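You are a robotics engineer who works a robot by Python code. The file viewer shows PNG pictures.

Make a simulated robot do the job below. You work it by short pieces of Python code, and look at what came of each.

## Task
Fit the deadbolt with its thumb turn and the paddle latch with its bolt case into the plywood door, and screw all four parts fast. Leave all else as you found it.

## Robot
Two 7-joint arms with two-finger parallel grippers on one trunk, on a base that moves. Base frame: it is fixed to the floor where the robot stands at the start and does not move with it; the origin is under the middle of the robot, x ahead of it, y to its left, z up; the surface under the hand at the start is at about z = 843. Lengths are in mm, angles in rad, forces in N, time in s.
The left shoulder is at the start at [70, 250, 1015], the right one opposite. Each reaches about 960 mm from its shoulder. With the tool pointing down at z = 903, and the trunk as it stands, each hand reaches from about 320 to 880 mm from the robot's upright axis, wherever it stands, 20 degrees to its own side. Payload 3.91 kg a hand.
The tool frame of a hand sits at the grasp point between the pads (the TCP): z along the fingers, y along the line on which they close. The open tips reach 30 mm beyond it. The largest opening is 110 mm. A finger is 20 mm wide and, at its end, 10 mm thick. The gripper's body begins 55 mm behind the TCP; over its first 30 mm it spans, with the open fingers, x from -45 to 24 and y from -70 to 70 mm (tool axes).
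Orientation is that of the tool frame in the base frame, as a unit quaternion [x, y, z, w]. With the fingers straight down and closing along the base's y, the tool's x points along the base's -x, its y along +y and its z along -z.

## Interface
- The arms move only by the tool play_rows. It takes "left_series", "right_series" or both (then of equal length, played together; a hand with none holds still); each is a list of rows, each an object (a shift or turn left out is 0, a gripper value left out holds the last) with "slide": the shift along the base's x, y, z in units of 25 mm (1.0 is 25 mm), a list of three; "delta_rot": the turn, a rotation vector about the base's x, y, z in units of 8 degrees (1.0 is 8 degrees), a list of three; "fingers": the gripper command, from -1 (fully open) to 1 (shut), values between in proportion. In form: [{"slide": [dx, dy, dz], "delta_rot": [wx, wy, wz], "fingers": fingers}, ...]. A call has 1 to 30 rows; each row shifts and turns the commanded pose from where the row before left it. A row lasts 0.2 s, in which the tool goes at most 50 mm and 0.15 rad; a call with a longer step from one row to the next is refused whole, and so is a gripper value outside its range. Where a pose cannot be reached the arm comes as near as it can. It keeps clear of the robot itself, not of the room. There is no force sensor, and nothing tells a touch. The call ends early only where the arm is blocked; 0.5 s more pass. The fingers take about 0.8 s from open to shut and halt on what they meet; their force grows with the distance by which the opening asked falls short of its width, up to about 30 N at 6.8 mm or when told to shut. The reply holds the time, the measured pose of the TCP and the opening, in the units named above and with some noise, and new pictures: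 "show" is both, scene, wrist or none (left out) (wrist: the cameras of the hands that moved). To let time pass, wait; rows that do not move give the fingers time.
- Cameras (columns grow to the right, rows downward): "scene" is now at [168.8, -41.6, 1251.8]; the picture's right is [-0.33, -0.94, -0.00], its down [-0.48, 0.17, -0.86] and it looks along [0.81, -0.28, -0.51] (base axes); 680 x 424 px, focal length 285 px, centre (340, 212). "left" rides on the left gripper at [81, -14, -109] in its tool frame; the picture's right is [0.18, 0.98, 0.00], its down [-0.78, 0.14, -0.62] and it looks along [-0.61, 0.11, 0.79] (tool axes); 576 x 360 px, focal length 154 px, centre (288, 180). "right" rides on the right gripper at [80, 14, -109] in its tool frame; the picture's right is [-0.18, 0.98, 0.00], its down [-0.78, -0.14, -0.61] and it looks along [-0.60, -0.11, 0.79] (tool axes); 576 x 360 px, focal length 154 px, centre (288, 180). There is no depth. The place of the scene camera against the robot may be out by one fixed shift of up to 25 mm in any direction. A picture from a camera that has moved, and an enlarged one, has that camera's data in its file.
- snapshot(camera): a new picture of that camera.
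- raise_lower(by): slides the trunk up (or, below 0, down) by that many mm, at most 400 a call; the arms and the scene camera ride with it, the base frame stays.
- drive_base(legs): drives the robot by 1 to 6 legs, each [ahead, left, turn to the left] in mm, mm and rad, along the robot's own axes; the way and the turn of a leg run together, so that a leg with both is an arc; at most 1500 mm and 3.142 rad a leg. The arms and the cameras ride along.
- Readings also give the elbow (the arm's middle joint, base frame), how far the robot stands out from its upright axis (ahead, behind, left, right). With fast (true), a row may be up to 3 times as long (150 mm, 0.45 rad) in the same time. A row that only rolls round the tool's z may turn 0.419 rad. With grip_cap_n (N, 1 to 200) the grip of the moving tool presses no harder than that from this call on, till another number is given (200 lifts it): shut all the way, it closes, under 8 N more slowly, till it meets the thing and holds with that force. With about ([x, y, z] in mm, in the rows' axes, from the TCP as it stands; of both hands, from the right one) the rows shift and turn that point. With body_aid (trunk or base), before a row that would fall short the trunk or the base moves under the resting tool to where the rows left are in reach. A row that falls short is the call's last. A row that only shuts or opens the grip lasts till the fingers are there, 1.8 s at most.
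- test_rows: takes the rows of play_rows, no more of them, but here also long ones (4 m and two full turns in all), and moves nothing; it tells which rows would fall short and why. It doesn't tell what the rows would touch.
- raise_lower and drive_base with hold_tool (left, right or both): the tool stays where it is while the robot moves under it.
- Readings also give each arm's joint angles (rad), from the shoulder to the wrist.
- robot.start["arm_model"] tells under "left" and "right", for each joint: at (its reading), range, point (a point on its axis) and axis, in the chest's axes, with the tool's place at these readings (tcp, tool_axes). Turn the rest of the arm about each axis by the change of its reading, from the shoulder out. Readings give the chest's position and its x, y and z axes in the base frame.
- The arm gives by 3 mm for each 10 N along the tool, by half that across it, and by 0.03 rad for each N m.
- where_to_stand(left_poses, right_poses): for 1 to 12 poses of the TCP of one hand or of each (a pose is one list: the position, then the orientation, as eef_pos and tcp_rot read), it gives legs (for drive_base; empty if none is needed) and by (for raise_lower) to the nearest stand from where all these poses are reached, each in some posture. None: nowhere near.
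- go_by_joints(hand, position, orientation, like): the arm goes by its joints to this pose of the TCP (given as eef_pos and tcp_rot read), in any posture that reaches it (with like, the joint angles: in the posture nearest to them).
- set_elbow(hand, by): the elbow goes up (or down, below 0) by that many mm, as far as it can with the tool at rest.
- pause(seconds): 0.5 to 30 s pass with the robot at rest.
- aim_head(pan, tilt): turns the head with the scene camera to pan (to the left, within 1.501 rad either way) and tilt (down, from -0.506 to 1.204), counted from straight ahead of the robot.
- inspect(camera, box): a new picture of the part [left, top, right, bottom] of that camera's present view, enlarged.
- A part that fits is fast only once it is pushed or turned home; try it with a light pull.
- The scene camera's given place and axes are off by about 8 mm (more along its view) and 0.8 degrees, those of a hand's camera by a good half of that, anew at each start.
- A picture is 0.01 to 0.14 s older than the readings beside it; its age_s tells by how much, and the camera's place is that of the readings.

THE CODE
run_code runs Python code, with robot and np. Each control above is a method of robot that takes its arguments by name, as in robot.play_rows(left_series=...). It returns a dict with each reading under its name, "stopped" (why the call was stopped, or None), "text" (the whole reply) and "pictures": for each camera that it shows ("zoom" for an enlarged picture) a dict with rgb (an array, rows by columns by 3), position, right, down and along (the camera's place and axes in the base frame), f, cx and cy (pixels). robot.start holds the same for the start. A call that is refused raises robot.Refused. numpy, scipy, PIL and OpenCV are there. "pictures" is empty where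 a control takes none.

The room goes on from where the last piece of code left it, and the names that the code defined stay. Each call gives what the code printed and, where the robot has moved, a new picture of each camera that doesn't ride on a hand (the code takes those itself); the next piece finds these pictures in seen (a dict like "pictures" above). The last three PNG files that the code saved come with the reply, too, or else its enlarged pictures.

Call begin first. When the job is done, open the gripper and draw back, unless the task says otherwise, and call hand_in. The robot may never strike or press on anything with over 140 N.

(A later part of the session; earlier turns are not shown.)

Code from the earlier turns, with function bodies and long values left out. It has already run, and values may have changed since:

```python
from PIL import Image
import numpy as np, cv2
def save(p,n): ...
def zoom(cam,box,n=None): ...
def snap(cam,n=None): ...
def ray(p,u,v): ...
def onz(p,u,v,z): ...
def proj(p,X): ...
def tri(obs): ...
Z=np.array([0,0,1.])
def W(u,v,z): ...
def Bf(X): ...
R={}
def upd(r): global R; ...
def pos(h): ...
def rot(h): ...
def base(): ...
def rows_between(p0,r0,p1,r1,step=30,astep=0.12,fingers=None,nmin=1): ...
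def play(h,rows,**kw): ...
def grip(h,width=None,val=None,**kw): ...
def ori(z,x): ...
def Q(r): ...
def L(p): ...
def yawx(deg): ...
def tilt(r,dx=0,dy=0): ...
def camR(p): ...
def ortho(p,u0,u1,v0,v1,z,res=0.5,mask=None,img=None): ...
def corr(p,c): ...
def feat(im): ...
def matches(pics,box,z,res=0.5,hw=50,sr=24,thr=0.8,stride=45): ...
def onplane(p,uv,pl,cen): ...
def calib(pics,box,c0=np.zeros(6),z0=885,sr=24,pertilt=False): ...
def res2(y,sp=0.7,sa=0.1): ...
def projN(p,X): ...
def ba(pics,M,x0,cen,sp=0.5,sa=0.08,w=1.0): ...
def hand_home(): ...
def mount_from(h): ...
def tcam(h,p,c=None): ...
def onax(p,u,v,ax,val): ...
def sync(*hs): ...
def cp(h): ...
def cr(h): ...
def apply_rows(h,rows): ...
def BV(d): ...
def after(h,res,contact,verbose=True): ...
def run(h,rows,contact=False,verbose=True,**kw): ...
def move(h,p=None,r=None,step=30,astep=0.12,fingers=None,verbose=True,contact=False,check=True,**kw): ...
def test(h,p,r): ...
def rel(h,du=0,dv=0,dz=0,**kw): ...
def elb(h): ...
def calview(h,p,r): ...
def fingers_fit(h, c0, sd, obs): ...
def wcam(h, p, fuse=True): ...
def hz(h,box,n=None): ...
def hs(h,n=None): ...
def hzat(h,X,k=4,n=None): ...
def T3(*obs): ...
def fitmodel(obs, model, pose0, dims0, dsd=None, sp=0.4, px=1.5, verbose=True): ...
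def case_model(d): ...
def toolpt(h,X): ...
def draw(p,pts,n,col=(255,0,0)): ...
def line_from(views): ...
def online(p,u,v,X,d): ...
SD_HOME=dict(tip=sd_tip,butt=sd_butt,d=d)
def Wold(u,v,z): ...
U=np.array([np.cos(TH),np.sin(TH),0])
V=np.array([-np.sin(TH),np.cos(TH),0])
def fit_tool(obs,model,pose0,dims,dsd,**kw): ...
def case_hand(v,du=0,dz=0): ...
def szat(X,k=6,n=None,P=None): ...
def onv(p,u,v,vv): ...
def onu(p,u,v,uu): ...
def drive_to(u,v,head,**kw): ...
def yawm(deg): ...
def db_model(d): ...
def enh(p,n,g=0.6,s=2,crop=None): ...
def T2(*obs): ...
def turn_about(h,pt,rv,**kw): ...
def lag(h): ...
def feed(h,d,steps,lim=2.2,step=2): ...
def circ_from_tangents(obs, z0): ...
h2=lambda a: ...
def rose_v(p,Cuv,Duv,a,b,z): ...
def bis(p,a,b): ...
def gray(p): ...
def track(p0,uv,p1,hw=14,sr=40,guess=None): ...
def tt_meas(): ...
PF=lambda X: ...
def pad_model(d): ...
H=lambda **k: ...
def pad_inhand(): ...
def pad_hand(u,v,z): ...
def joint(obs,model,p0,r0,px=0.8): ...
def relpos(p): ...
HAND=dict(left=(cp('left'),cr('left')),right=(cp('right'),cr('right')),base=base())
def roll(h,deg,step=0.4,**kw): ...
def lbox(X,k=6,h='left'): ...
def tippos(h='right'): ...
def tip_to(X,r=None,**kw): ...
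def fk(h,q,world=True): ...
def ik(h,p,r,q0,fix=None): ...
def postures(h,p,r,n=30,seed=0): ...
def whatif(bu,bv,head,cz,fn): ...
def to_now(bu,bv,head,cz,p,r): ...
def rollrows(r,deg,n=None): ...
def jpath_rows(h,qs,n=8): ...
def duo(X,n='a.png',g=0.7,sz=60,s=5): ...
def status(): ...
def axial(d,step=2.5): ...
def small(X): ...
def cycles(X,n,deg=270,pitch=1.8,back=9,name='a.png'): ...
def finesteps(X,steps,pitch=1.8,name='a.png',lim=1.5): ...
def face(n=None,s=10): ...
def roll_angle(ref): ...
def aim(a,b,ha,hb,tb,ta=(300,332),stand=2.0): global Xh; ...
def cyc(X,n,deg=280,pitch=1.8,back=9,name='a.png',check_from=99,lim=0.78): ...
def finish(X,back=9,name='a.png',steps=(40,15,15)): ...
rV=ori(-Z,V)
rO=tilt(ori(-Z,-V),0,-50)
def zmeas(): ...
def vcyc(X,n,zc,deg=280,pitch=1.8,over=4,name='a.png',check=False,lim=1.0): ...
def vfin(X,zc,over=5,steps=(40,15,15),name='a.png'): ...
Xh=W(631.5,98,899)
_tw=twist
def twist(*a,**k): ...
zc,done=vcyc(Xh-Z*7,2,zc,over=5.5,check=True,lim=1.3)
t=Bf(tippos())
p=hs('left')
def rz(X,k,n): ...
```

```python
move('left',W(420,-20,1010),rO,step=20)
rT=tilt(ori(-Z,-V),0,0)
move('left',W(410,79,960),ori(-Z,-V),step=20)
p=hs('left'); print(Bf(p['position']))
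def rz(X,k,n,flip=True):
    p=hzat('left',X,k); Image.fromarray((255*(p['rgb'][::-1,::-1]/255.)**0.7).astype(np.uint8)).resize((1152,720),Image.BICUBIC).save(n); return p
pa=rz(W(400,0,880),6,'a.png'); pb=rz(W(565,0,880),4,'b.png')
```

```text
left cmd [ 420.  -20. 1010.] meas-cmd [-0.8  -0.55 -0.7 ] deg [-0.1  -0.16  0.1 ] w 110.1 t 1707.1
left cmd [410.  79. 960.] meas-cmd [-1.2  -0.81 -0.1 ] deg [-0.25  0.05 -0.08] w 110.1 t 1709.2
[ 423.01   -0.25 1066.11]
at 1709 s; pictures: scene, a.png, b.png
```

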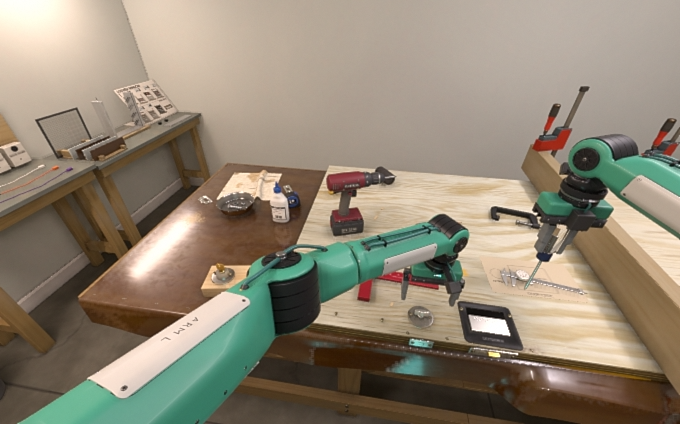

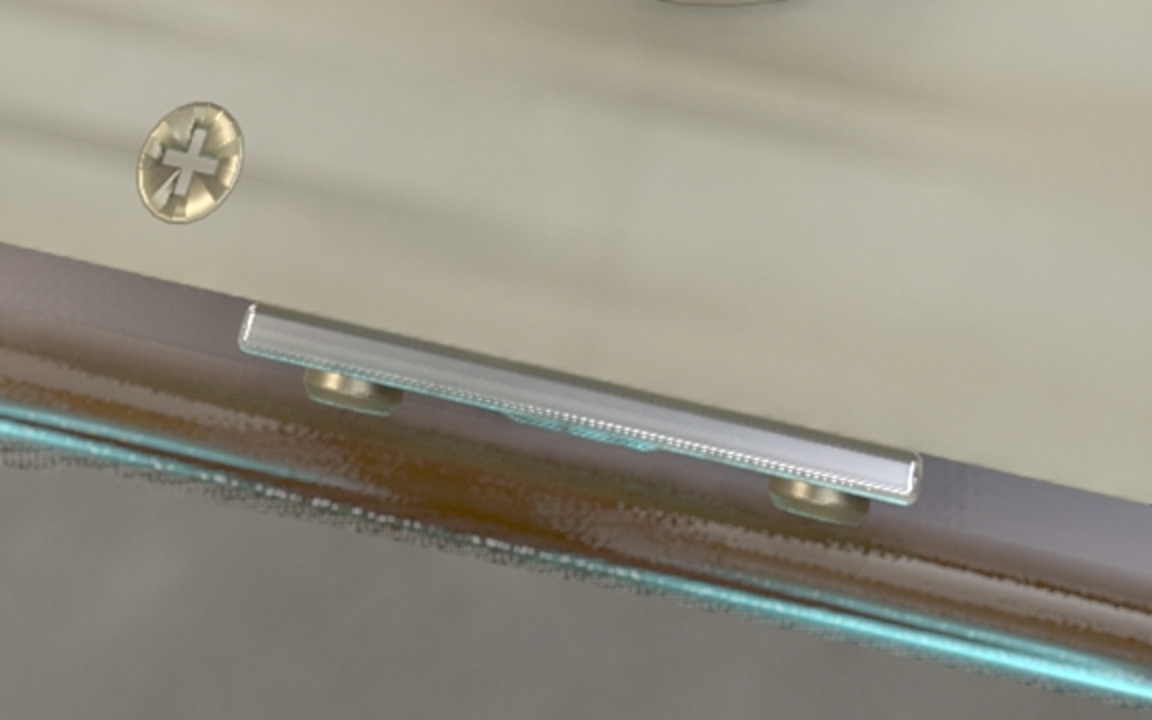

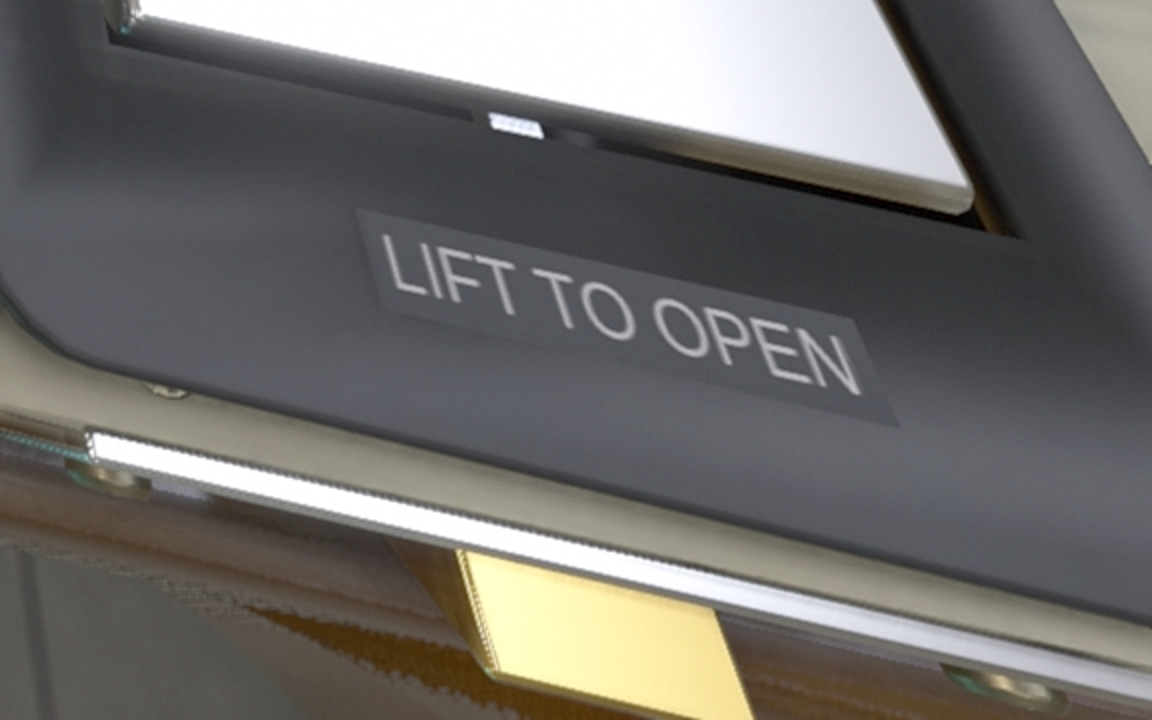

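```python
rW=ori(-Z,-U)
move('left',W(399,59.3,975),rW); elb('left')
grip('left',width=30)
move('left',W(399,59.3,948),rW,step=10)
upd(robot.pause(seconds=0.5))
p=hzat('left',W(399,59.3,905),4); enh(p,'a.png',0.8,2)
```

```text
left cmd [399.   59.3 975. ] meas-cmd [ 1.96  0.31 -0.9 ] deg [-0.14  0.22 -0.14] w 110.1 t 1712.4
left joints [1.304, -0.143, -1.525, 0.869, 1.311, -1.464, -0.55] elbow [  94.75 -152.15 1212.9 ]
left width 30.1
left cmd [399.   59.3 948. ] meas-cmd [-0.02 -0.43  1.6 ] deg [-0.23 -0.02 -0.14] w 30.1 t 1714.8
at 1715 s; pictures: scene, a.png
```

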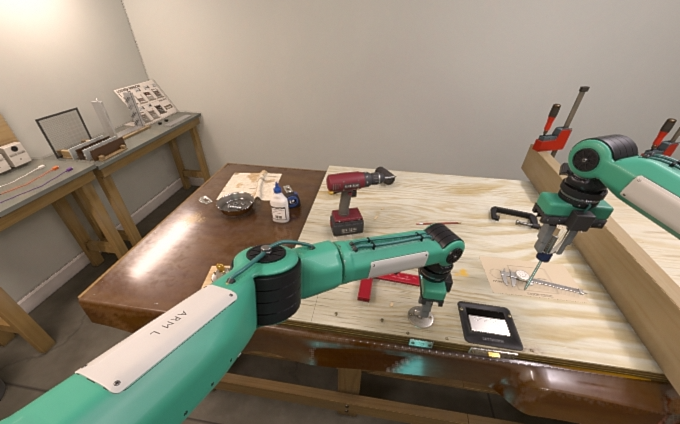

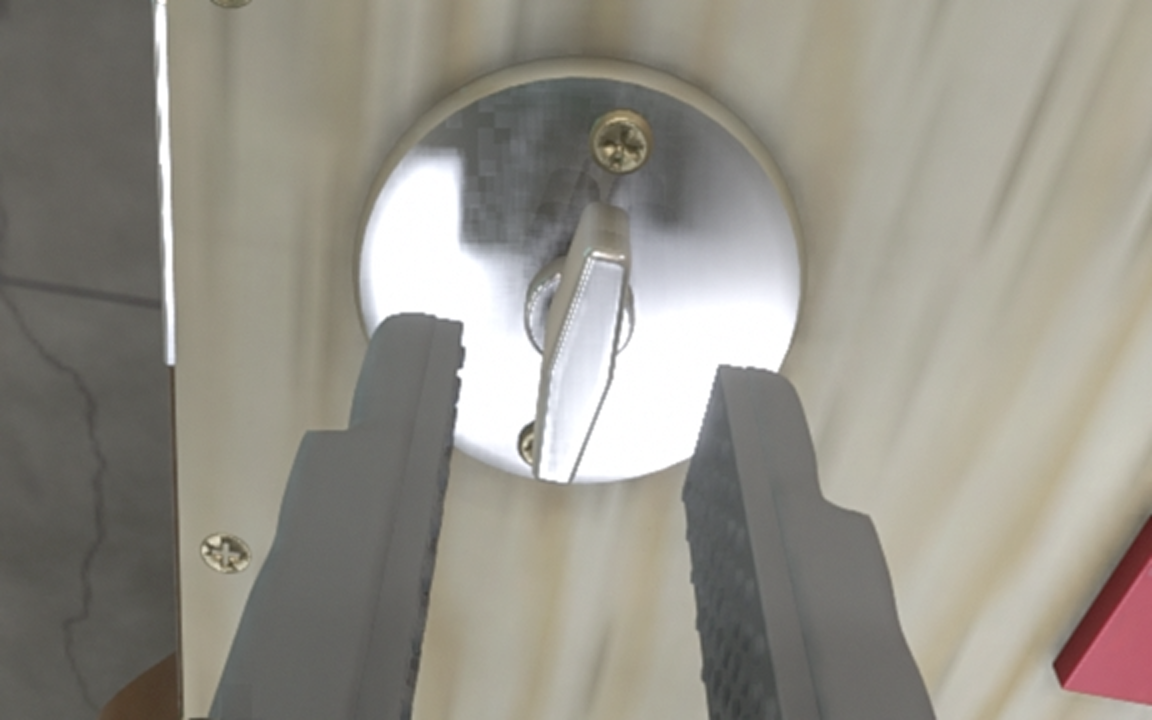

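```python
Pref=p
move('left',W(399,59.3,929.5),rW,step=5)
grip('left',val=1,grip_cap_n=12)
def lst():
    a=np.degrees((rot('left')*cr('left').inv()).as_rotvec()); return 'yawlag %.2f w %.1f'%(a[2],R['left_width'])
def yaw(deg):
    n=int(np.ceil(abs(deg)/4)); run('left',[{'delta_rot':[0,0,deg/n/8]} for _ in range(n)],contact=True,verbose=False); print(deg,lst())
def look():
    p=hzat('left',W(399,35,895),3); return cv2.resize(p['rgb'],None,fx=1,fy=1)
print(lst()); i0=look()
yaw(8); i1=look()
Image.fromarray(np.hstack([i0,i1])).save('a.png')
```

```text
left cmd [399.   59.3 929.5] meas-cmd [ 1.05 -1.12  1.2 ] deg [-0.23 -0.02 -0.14] w 30.1 t 1716.4
left width 8.8
yawlag -0.23 w 8.8
8 yawlag -0.07 w 8.8
at 1719 s; pictures: scene, a.png
```

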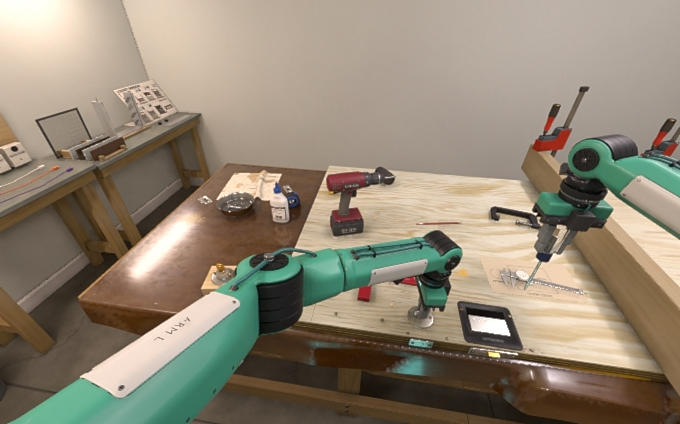

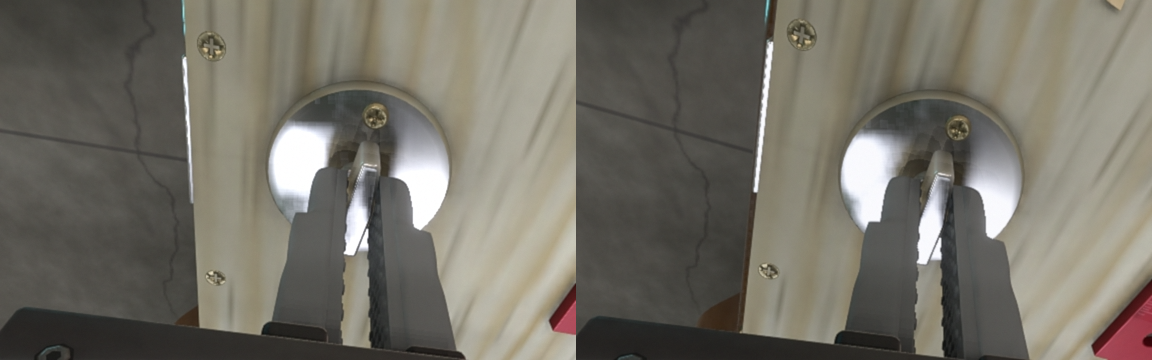

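```python
yaw(10); i0=look()
if R['left_width']<9.6:
    yaw(22)
i1=look()
Image.fromarray(np.hstack([i0,i1])).save('a.png')
```

```text
10 yawlag -0.21 w 8.8
22 yawlag 0.17 w 8.9
at 1721 s; pictures: scene, a.png
```

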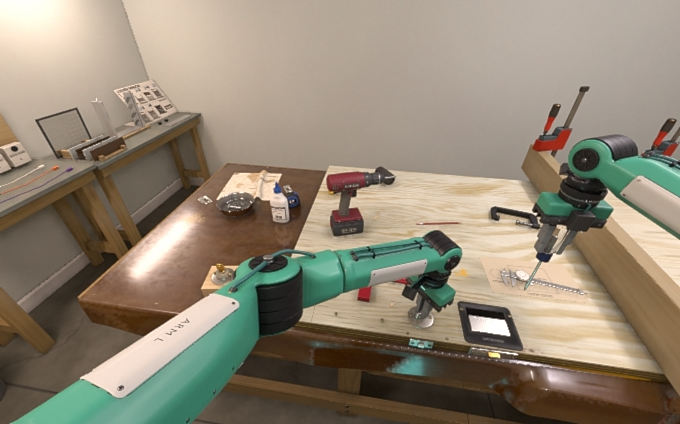

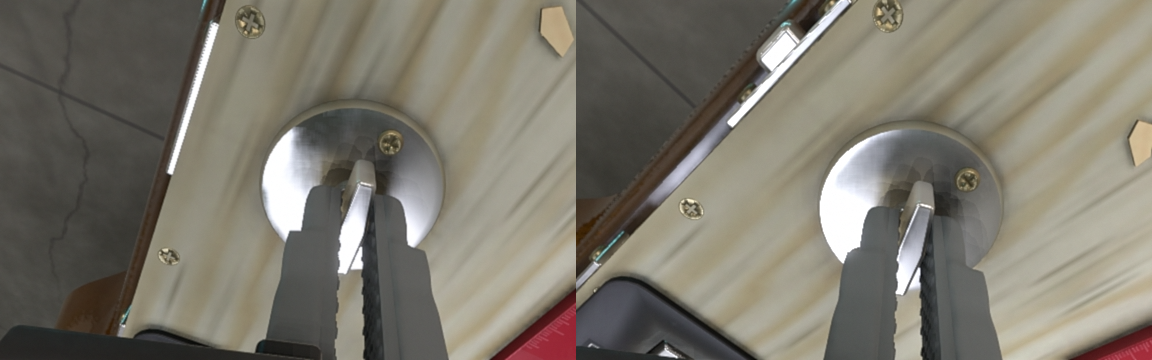

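```python
yaw(-40); yaw(-2); 
grip('left',width=30)
yaw(2)
move('left',W(399,59.3,948),rW,step=5)
upd(robot.pause(seconds=0.5))
p=hzat('left',W(399,59.3,905),4)
Image.fromarray(np.hstack([Pref['rgb'],p['rgb']])).resize((1728,540),Image.BICUBIC).save('a.png')
move('left',W(399,59.3,990),rW,step=10)
grip('left',val=-1,grip_cap_n=200)
move('left',W(410,79,960),ori(-Z,-V),step=20)
pa=rz(W(400,20,880),3,'b.png')
```

```text
-40 yawlag 0.47 w 8.9
-2 yawlag 0.28 w 8.9
left width 29.9
2 yawlag 0.36 w 29.9
left cmd [399.   59.3 948. ] meas-cmd [0.24 1.16 1.6 ] deg [ 0.01 -0.11  0.33] w 29.9 t 1726.2
left cmd [399.   59.3 990. ] meas-cmd [-1.27 -0.81  0.1 ] deg [-0.1  -0.13  0.44] w 29.9 t 1728.1
left width 109.8
left cmd [410.  79. 960.] meas-cmd [ 0.27 -0.07  0.3 ] deg [ 0.   -0.    0.17] w 109.8 t 1732.1
at 1732 s; pictures: scene, a.png, b.png
```

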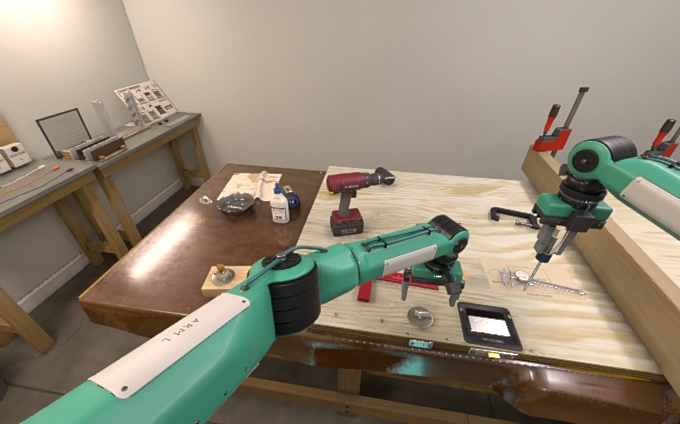

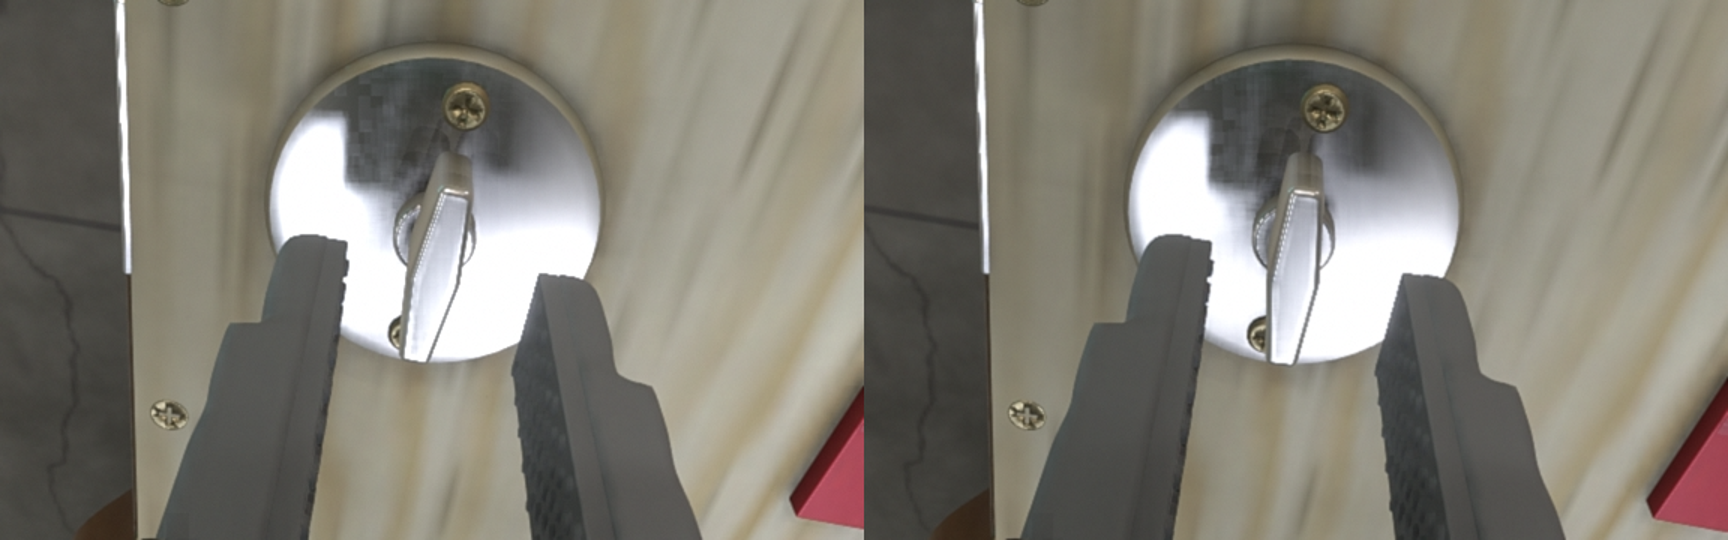

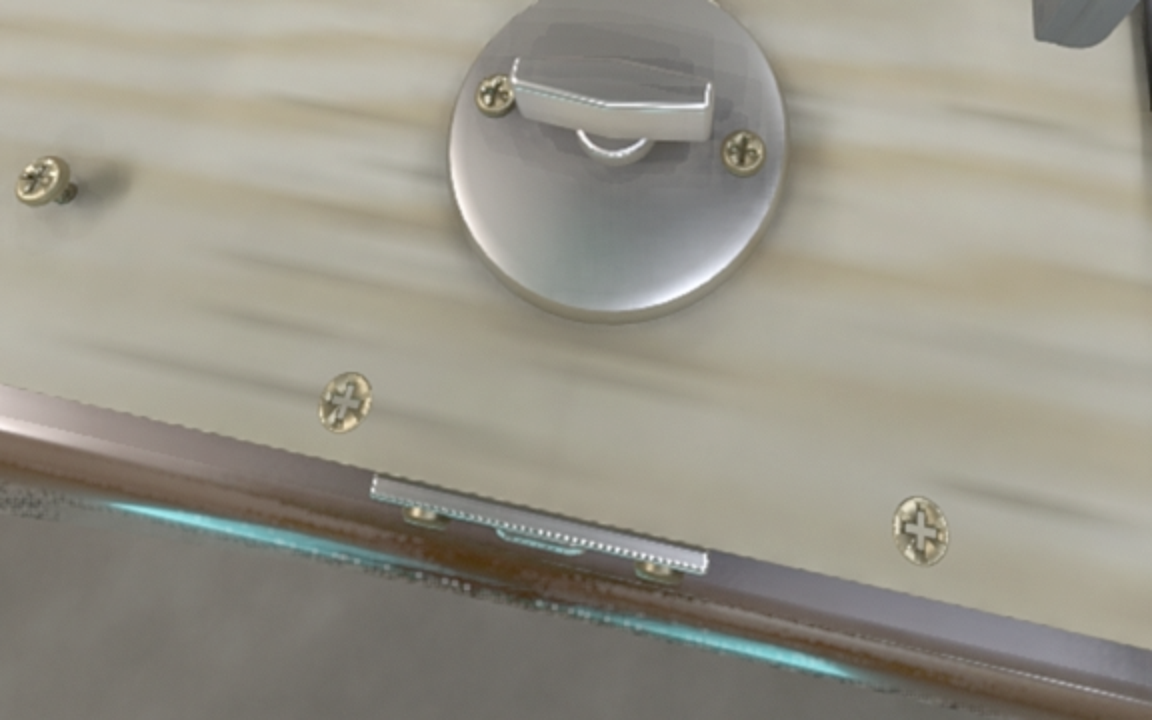

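```python
move('left',W(399,59.3,975),rW)
grip('left',width=30)
move('left',W(399,59.3,929.5),rW,step=7)
grip('left',val=1,grip_cap_n=12)
yaw(-4); yaw(-4)
grip('left',width=30)
yaw(8)
move('left',W(399,59.3,948),rW,step=5)
upd(robot.pause(seconds=0.5))
p=hzat('left',W(399,59.3,905),4)
Image.fromarray(np.hstack([Pref['rgb'],p['rgb']])).resize((1728,540),Image.BICUBIC).save('a.png')
move('left',W(399,59.3,990),rW,step=10)
grip('left',val=-1,grip_cap_n=200)
move('left',W(410,79,960),ori(-Z,-V),step=20)
pa=rz(W(400,0,880),6,'b.png')
```

```text
left cmd [399.   59.3 975. ] meas-cmd [1.2  0.04 1.5 ] deg [ 0.01 -0.11 -0.14] w 109.8 t 1735.2
left width 29.6
left cmd [399.   59.3 929.5] meas-cmd [-0.22  0.96  1.1 ] deg [-0.01  0.11 -0.03] w 29.6 t 1738.1
left width 8.8
-4 yawlag 0.06 w 8.7
-4 yawlag 0.23 w 8.8
left width 29.8
8 yawlag 0.09 w 29.8
left cmd [399.   59.3 948. ] meas-cmd [ 0.44 -1.15 -0.3 ] deg [ 0.11  0.01 -0.03] w 29.8 t 1743.1
left cmd [399.   59.3 990. ] meas-cmd [0.47 0.6  0.8 ] deg [-0.   -0.   -0.14] w 29.8 t 1745.1
left width 110.4
left cmd [410.  79. 960.] meas-cmd [-0.17  0.55 -0.3 ] deg [-0.02  0.16  0.17] w 110.4 t 1749.3
at 1749 s; pictures: scene, a.png, b.png
```

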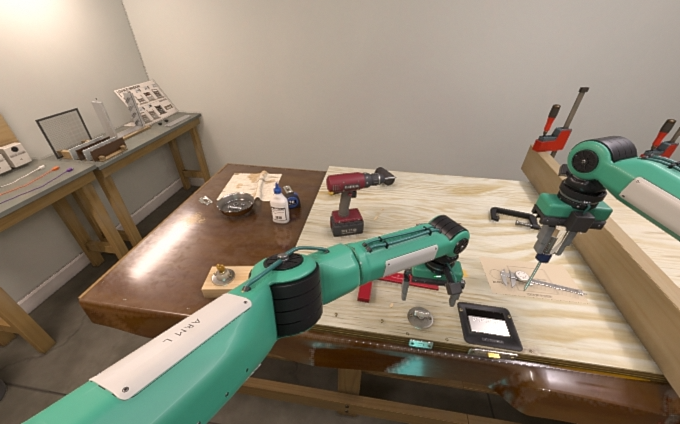

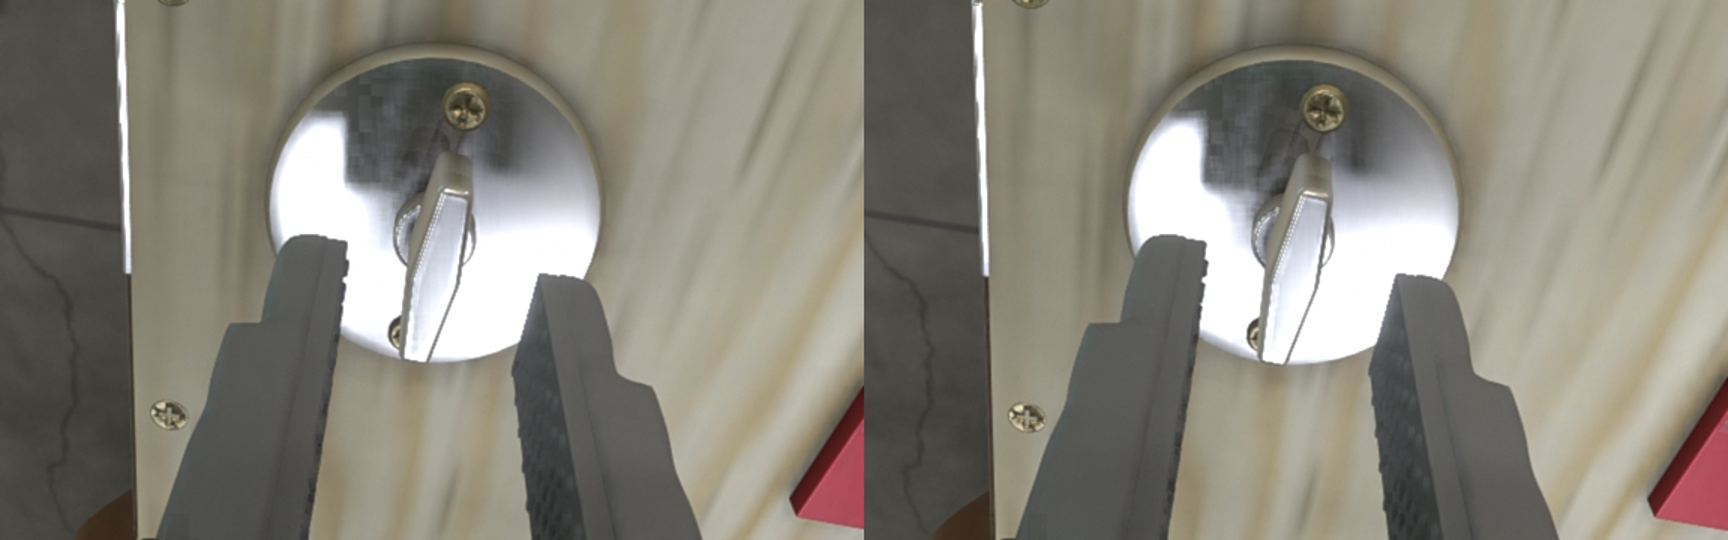

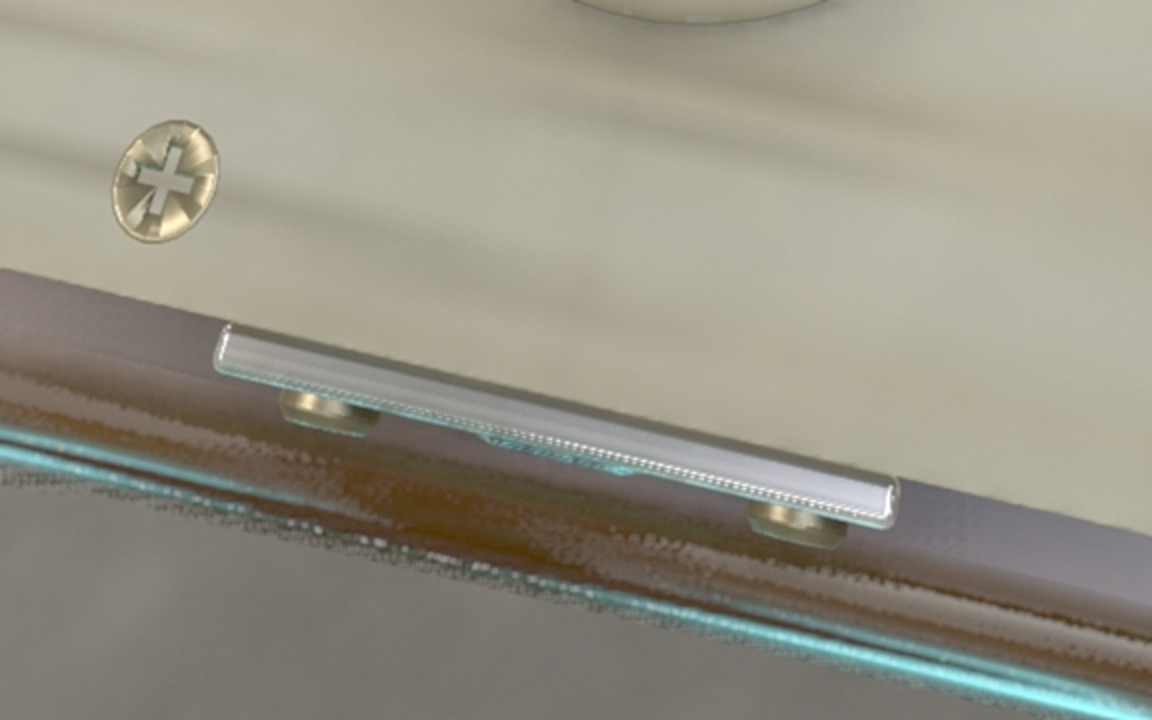

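```python
twist=_tw
print(HAND); print(SD_HOME)
dH=(U+V)/np.sqrt(2)
rLh=ori(dH,Z); rRh=ori(-Z,np.cross(dH,Z))
PR=W(380,30,1130)
PL=PR-Z*44-dH*19
rel('left',-150,-60,110,step=30)
elb('left')
test('left',PL-dH*110,rLh)
whatif(269,-610,np.pi/2,R['chest position'][2],lambda:postures('left',PL,rLh,n=12))
```

```text
{'left': (array([1106.94, -558.58, 1060.2 ]), Rotation.from_matrix(array([[ 0.61, -0.79,  0.  ],
                            [-0.79, -0.61,  0.  ],
                            [-0.  , -0.  , -1.  ]]))), 'right': (array([1133.66, -594.42, 1037.8 ]), Rotation.from_matrix(array([[-0.79,  0.02, -0.61],
                            [-0.61, -0.03,  0.79],
                            [ 0.  ,  1.  ,  0.04]]))), 'base': array([  996.8 , -1213.3 ,     1.35])}
{'tip': array([1640.01,  -96.84,  896.97]), 'butt': array([1688.56,  106.05,  902.87]), 'd': array([0.23, 0.97, 0.03]), 'grasp': (array([1667.62,   19.14,  918.82]), Rotation.from_matrix(array([[ 0.23,  0.97,  0.  ],
                            [ 0.97, -0.23,  0.  ],
                            [ 0.  ,  0.  , -1.  ]])))}
left cmd [ 259.97   19.11 1069.94] meas-cmd [-1.17  0.6  -1.04] deg [ 0.   -0.03  0.05] w 110.4 t 1751.7
left joints [1.354, 0.278, -1.391, 1.466, 1.346, -1.663, 1.157] elbow [ -73.4  -154.42 1231.7 ]
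every row is in reach
[ 0.26 -0.15 -0.43  1.74 -2.5   0.57 -0.58] elbow [  86. -424.  936.]
[ 0.24 -0.2  -0.39  1.74  0.66 -0.61  2.48] elbow [ 103. -432.  937.]
[ 0.3  -0.06 -0.52  1.74 -2.56  0.51 -0.41] elbow [  53. -406.  938.]
[ 0.45  0.14 -0.75  1.74 -2.86  0.4   0.14] elbow [ -22. -356.  961.]
[ 0.45  0.14 -0.75  1.74 -2.86  0.4   0.14] elbow [ -23. -355.  961.]
[ 0.47  0.16 -0.78  1.74  0.23 -0.39 -2.92] elbow [ -31. -349.  966.]
[ 0.61  0.27 -0.98  1.74 -0.09 -0.38 -2.41] elbow [ -73. -310. 1000.]
[ 0.81  0.37 -1.24  1.74  2.7   0.44  1.3 ] elbow [-108. -262. 1056.]
[ 0.83  0.37 -1.25  1.74 -0.46 -0.45 -1.81] elbow [-109. -260. 1060.]
[ 0.87  0.38 -1.3   1.74 -0.5  -0.46 -1.73] elbow [-113. -251. 1072.]
[ 1.2   0.4  -1.72  1.74 -0.69 -0.66 -1.2 ] elbow [-119. -194. 1175.]
at 1752 s; pictures: scene
```

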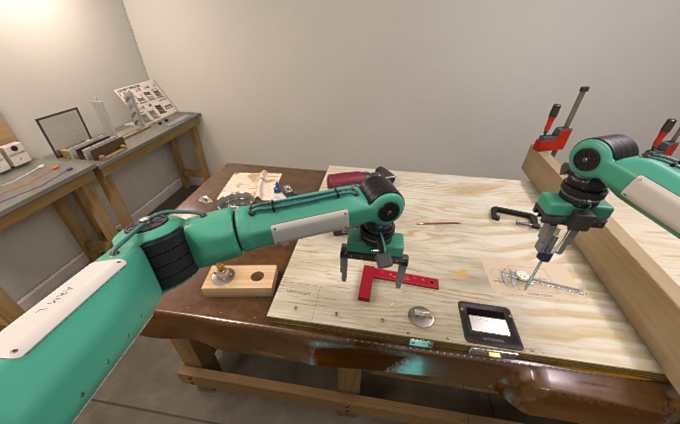

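```python
move('left',PL-dH*130,rLh); elb('left')
move('right',W(520,60,1150),rV); 
move('right',W(520,60,1150),ori(-Z,U)); 
move('right',PR,rRh); elb('right')
grip('left',width=50)
upd(robot.pause(seconds=0.5))
p=hs('left'); Image.fromarray(p['rgb']).resize((1152,720)).save('a.png')
```

```text
left cmd [ 274.64  -75.36 1086.  ] meas-cmd [-0.37  0.8   0.1 ] deg [-0.11  0.03 -0.12] w 110.4 t 1756.6
left joints [0.04, 0.12, -0.436, 2.122, 0.667, -0.595, 2.698] elbow [ -22.63 -503.39  917.4 ]
right cmd [ 520.   60. 1150.] meas-cmd [-3.13 -0.68  1.2 ] deg [0.04 0.41 0.08] w 27.7 t 1758.3
right cmd [ 520.   60. 1150.] meas-cmd [ 0.83  0.38 -0.2 ] deg [-0.34 -0.04  0.09] w 27.7 t 1761.6
right cmd [ 380.   30. 1130.] meas-cmd [-0.51  1.3   2.7 ] deg [-0.17 -0.19  0.39] w 27.7 t 1764.1
right joints [1.361, 0.461, -1.234, 1.552, 1.37, -1.808, 0.244] elbow [ 678.31 -174.02 1243.1 ]
left width 50.5
at 1766 s; pictures: scene, a.png
```

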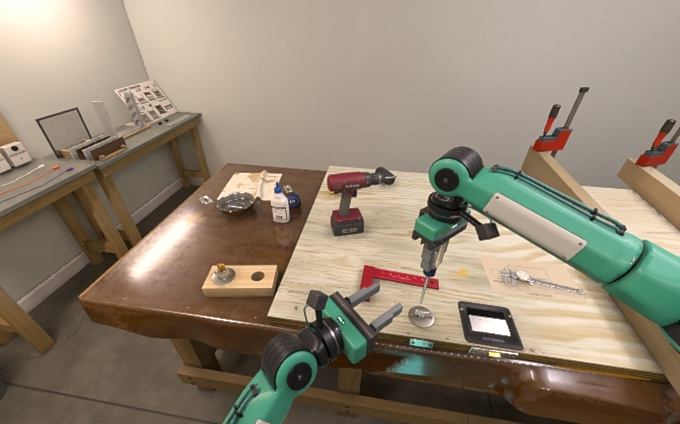

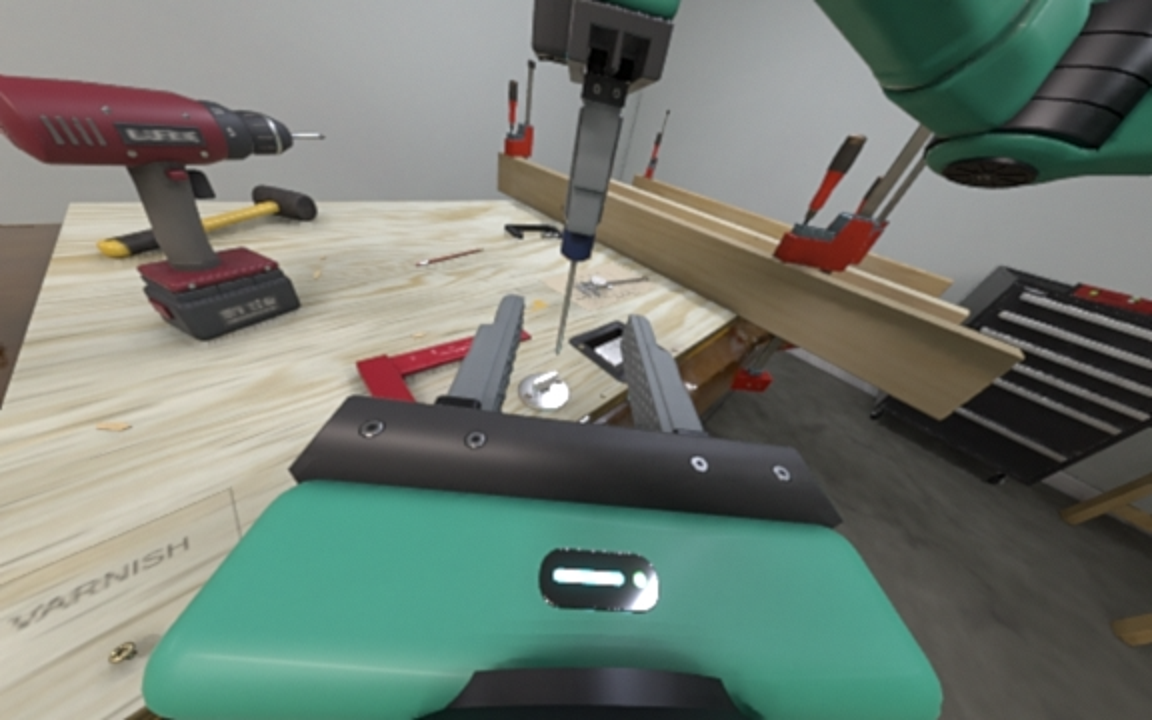

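```python
move('left',PL-dH*45,rLh,step=15); elb('left')
upd(robot.pause(seconds=0.5))
Xc=pos('right')-Z*43
p=hzat('left',Xc,3); 
pts=[pos('right')+rot('right').apply([0,0,d]) for d in (30,44,54,162)]
im=cv2.resize(p['rgb'],None,fx=2,fy=2,interpolation=cv2.INTER_CUBIC)
for X in pts:
    u=proj(p,X)*2; cv2.circle(im,(int(u[0]),int(u[1])),4,(255,0,0),-1)
Image.fromarray(im).save('a.png')
q=szat(Xc,5); enh(q,'b.png',0.8,2)
```

```text
left cmd [ 334.75  -15.25 1086.  ] meas-cmd [-0.5  -1.45  0.3 ] deg [-0.15  0.1   0.21] w 50.5 t 1767.8
left joints [0.157, -0.075, -0.44, 1.915, 0.616, -0.611, 2.615] elbow [  57.82 -453.57  923.9 ]
at 1768 s; pictures: scene, a.png, b.png
```

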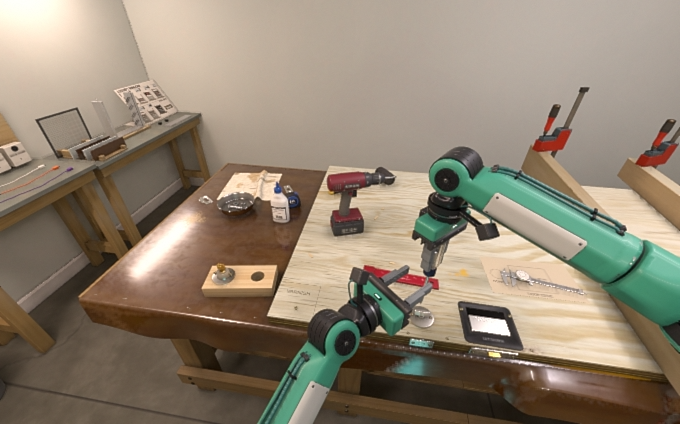

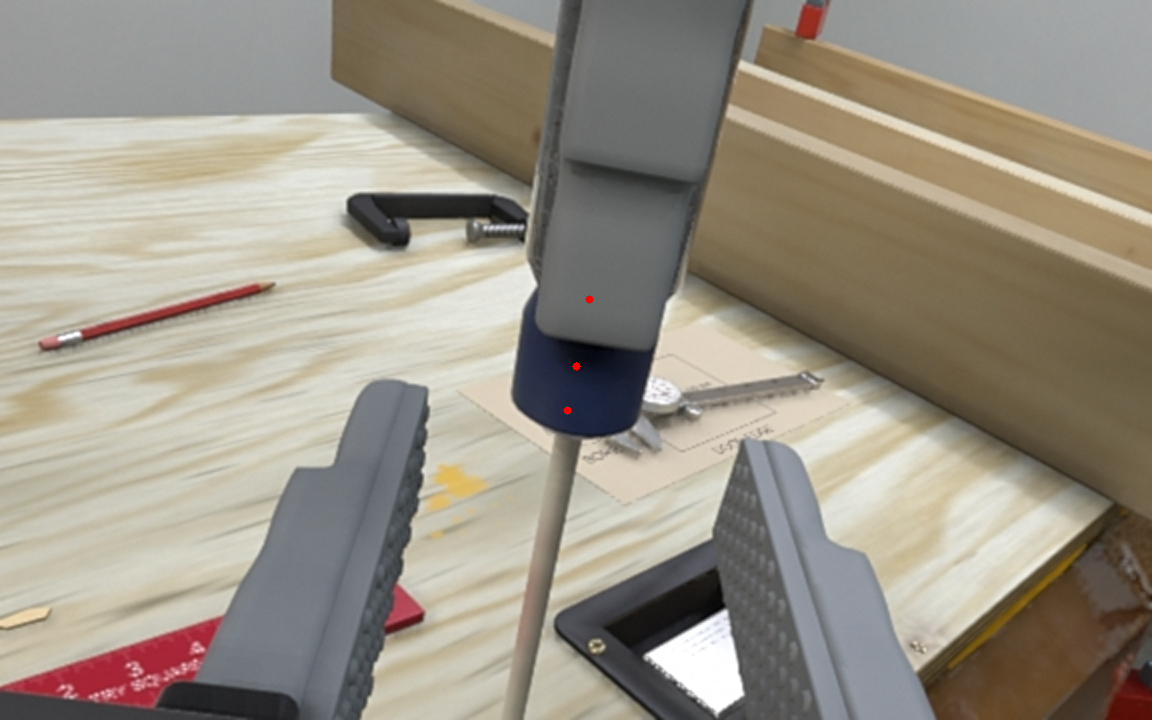

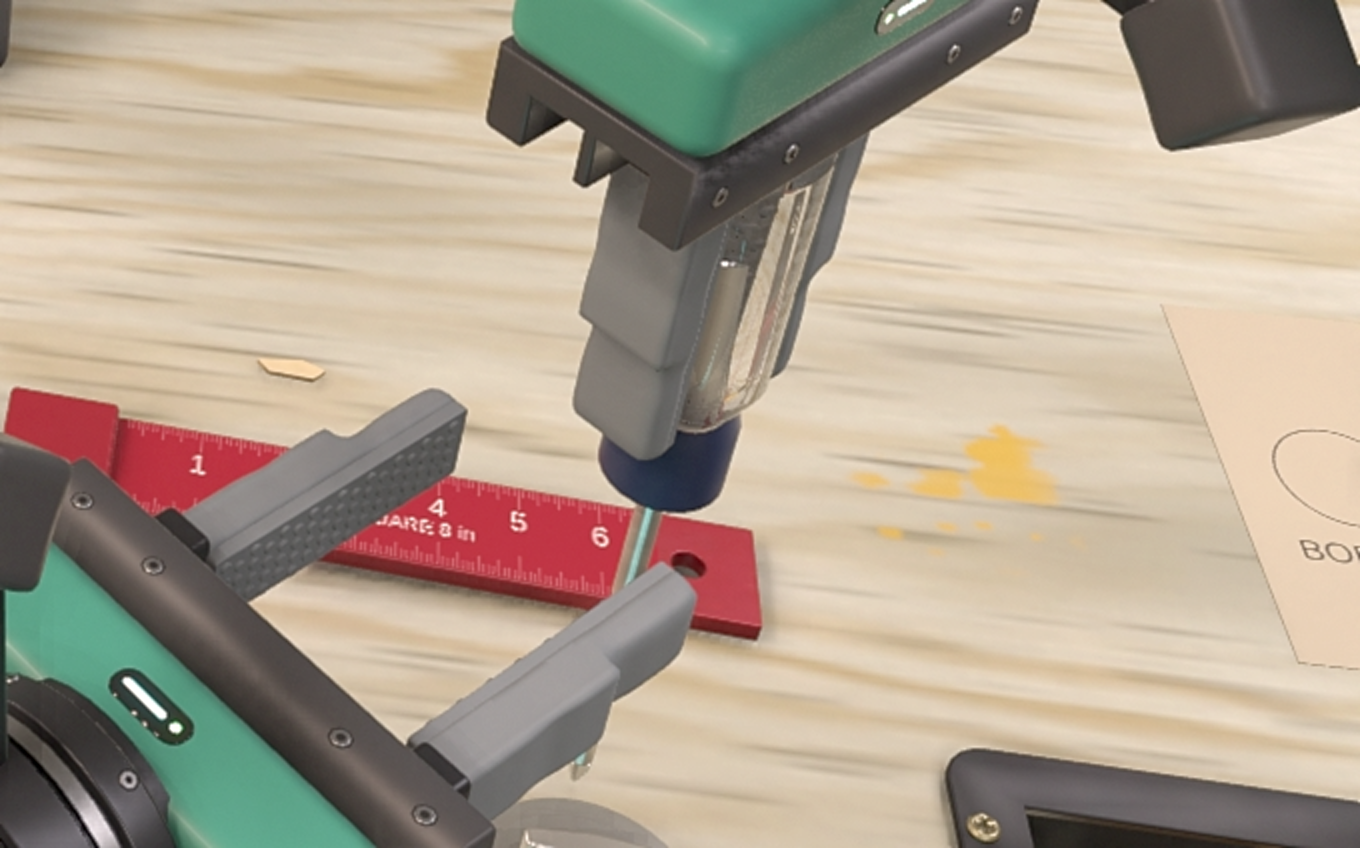

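```python
ps=[]
for i in range(2): upd(robot.pause(seconds=0.5)); ps.append(pos('right'))
pr=np.mean(ps,0); print(Bf(pr))
PL=pr-Z*42-dH*19
move('left',PL,rLh,step=7)
upd(robot.pause(seconds=0.5))
p=hzat('left',pr-Z*42,3); i0=p['rgb']
grip('left',val=1)
upd(robot.pause(seconds=0.5))
p=hzat('left',pr-Z*42,3)
Image.fromarray(np.hstack([i0,p['rgb']])).resize((1728,540),Image.BICUBIC).save('a.png')
print(BV(pos('right')-pr),BV(pos('left')-PL),R['left_width'],R['right_width'])
```

```text
[ 380.98   31.98 1131.1 ]
left cmd [ 367.54   18.55 1089.1 ] meas-cmd [-0.16  0.2   0.7 ] deg [-0.22  0.06  0.29] w 50.5 t 1771.0
left width 25.8
[-1.12 -0.5   0.7 ] [ 0.43 -0.19  0.7 ] 25.8 27.7
at 1773 s; pictures: scene, a.png
```

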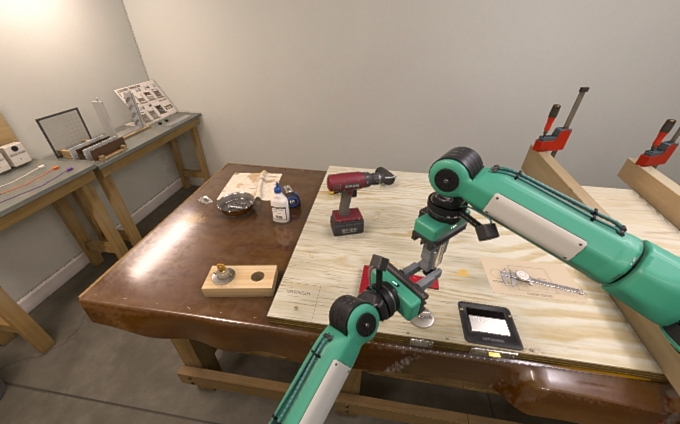

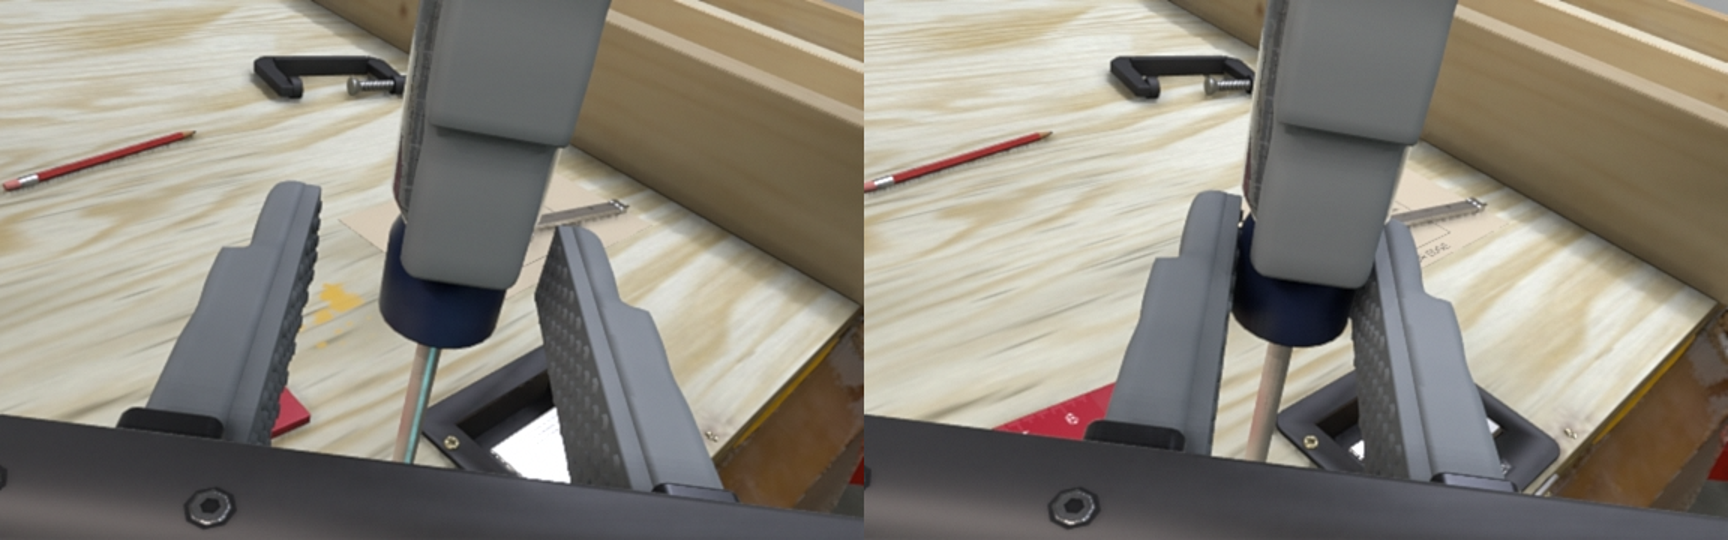

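```python
grip('right',width=55)
rel('right',0,0,100,step=12)
print(R['left_width'])
rel('right',170,-30,0)
elb('right')
p=hs('left'); Image.fromarray(p['rgb']).resize((1152,720)).save('a.png')
```

```text
right width 54.7
right cmd [ 379.87   30.33 1230.67] meas-cmd [ 0.63 -0.85  1.53] deg [0.19 0.12 0.03] w 54.7 t 1775.6
25.8
right cmd [ 550.      0.15 1230.98] meas-cmd [ 0.3   0.93 -1.78] deg [0.15 0.1  0.03] w 54.7 t 1777.4
right joints [1.599, 0.846, -1.323, 1.691, 1.616, -1.831, 0.066] elbow [ 805.07 -253.   1325.2 ]
at 1777 s; pictures: scene, a.png
```

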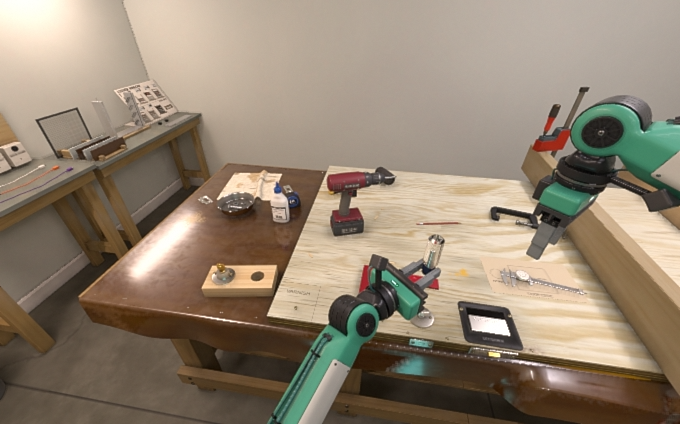

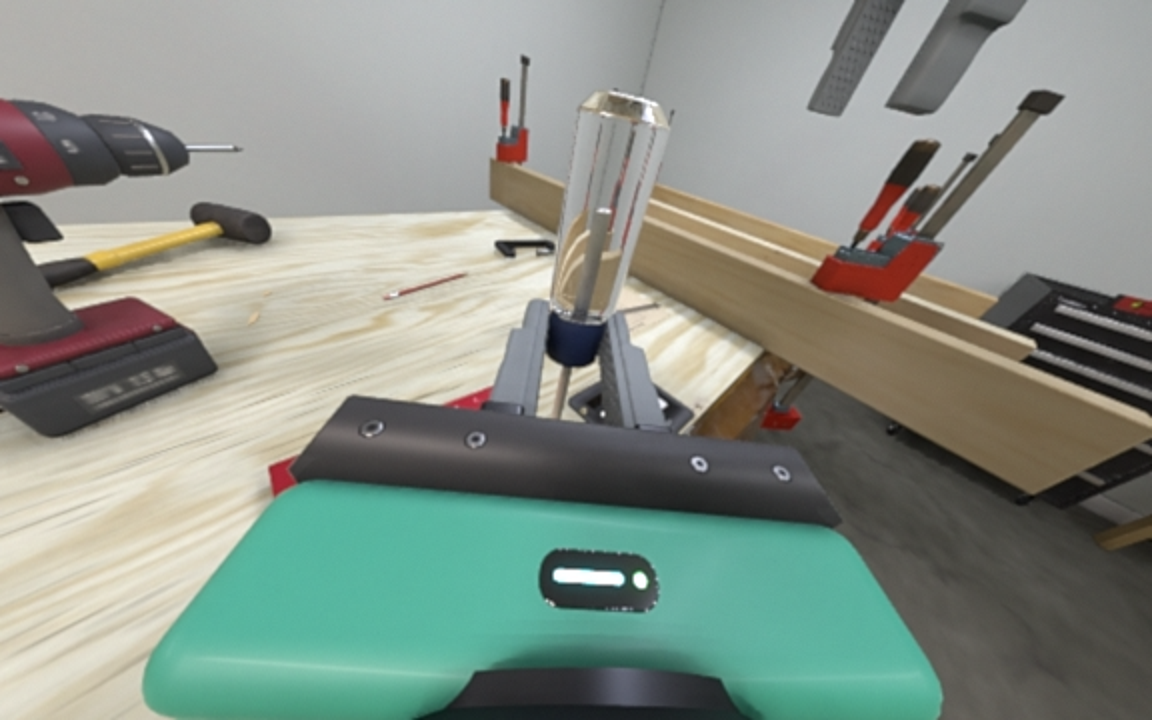

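```python
move('left',PL-dH*130+Z*10,rLh)
move('left',W(240,0,1090),ori(-Z,-V),astep=0.1); elb('left')
move('left',W(120,-20,1130),ori(-Z,-V)); elb('left')
print(R['left_width'])
move('right',W(560,30,1080),cr('right')); elb('right')
grip('right',val=-1)
rP=ori(-Z,-U)
test('right',W(570,30,1000),ori(-Z,-V))
move('right',W(570,30,1000),ori(-Z,-V)); elb('right')
move('right',W(570,30,965),rP); elb('right')
p=hzat('right',W(570,60,888),2.5); enh(p,'a.png',0.7,2)
```

```text
left cmd [ 275.62  -73.38 1099.1 ] meas-cmd [-1.04 -0.71 -0.8 ] deg [0.03 0.11 0.03] w 25.8 t 1778.9
left cmd [ 240.   -0. 1090.] meas-cmd [-0.38  2.95  0.4 ] deg [ 0.05  0.25 -0.08] w 25.8 t 1784.4
left joints [1.269, 0.311, -1.232, 1.562, 1.265, -1.803, 1.164] elbow [ -84.96 -161.53 1204.2 ]
left cmd [ 120.  -20. 1130.] meas-cmd [-0.82  2.2   1.9 ] deg [0.07 0.09 0.08] w 25.8 t 1785.9
left joints [1.381, 0.618, -1.288, 1.766, 1.443, -1.765, 1.114] elbow [-201.16 -203.67 1254.3 ]
25.8
right cmd [ 560.   30. 1080.] meas-cmd [ 0.93 -0.61 -0.5 ] deg [ 0.09 -0.03  0.02] w 54.7 t 1787.5
right joints [1.389, 0.838, -1.417, 1.618, 1.445, -1.59, -0.017] elbow [ 801.4  -257.28 1267.5 ]
right width 109.9
every row is in reach
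right cmd [ 570.   30. 1000.] meas-cmd [ 1.07 -1.58  2.2 ] deg [-0.39 -0.12  0.08] w 109.9 t 1790.2
right joints [1.258, 0.831, -1.424, 1.566, 1.363, -1.485, 0.726] elbow [ 801.87 -263.22 1229.3 ]
right cmd [570.  30. 965.] meas-cmd [0.49 1.06 0.1 ] deg [-0.28  0.43 -0.25] w 109.9 t 1793.4
right joints [1.168, 0.81, -1.37, 1.531, 1.304, -1.459, 2.283] elbow [ 794.04 -265.33 1206.7 ]
at 1793 s; pictures: scene, a.png
```

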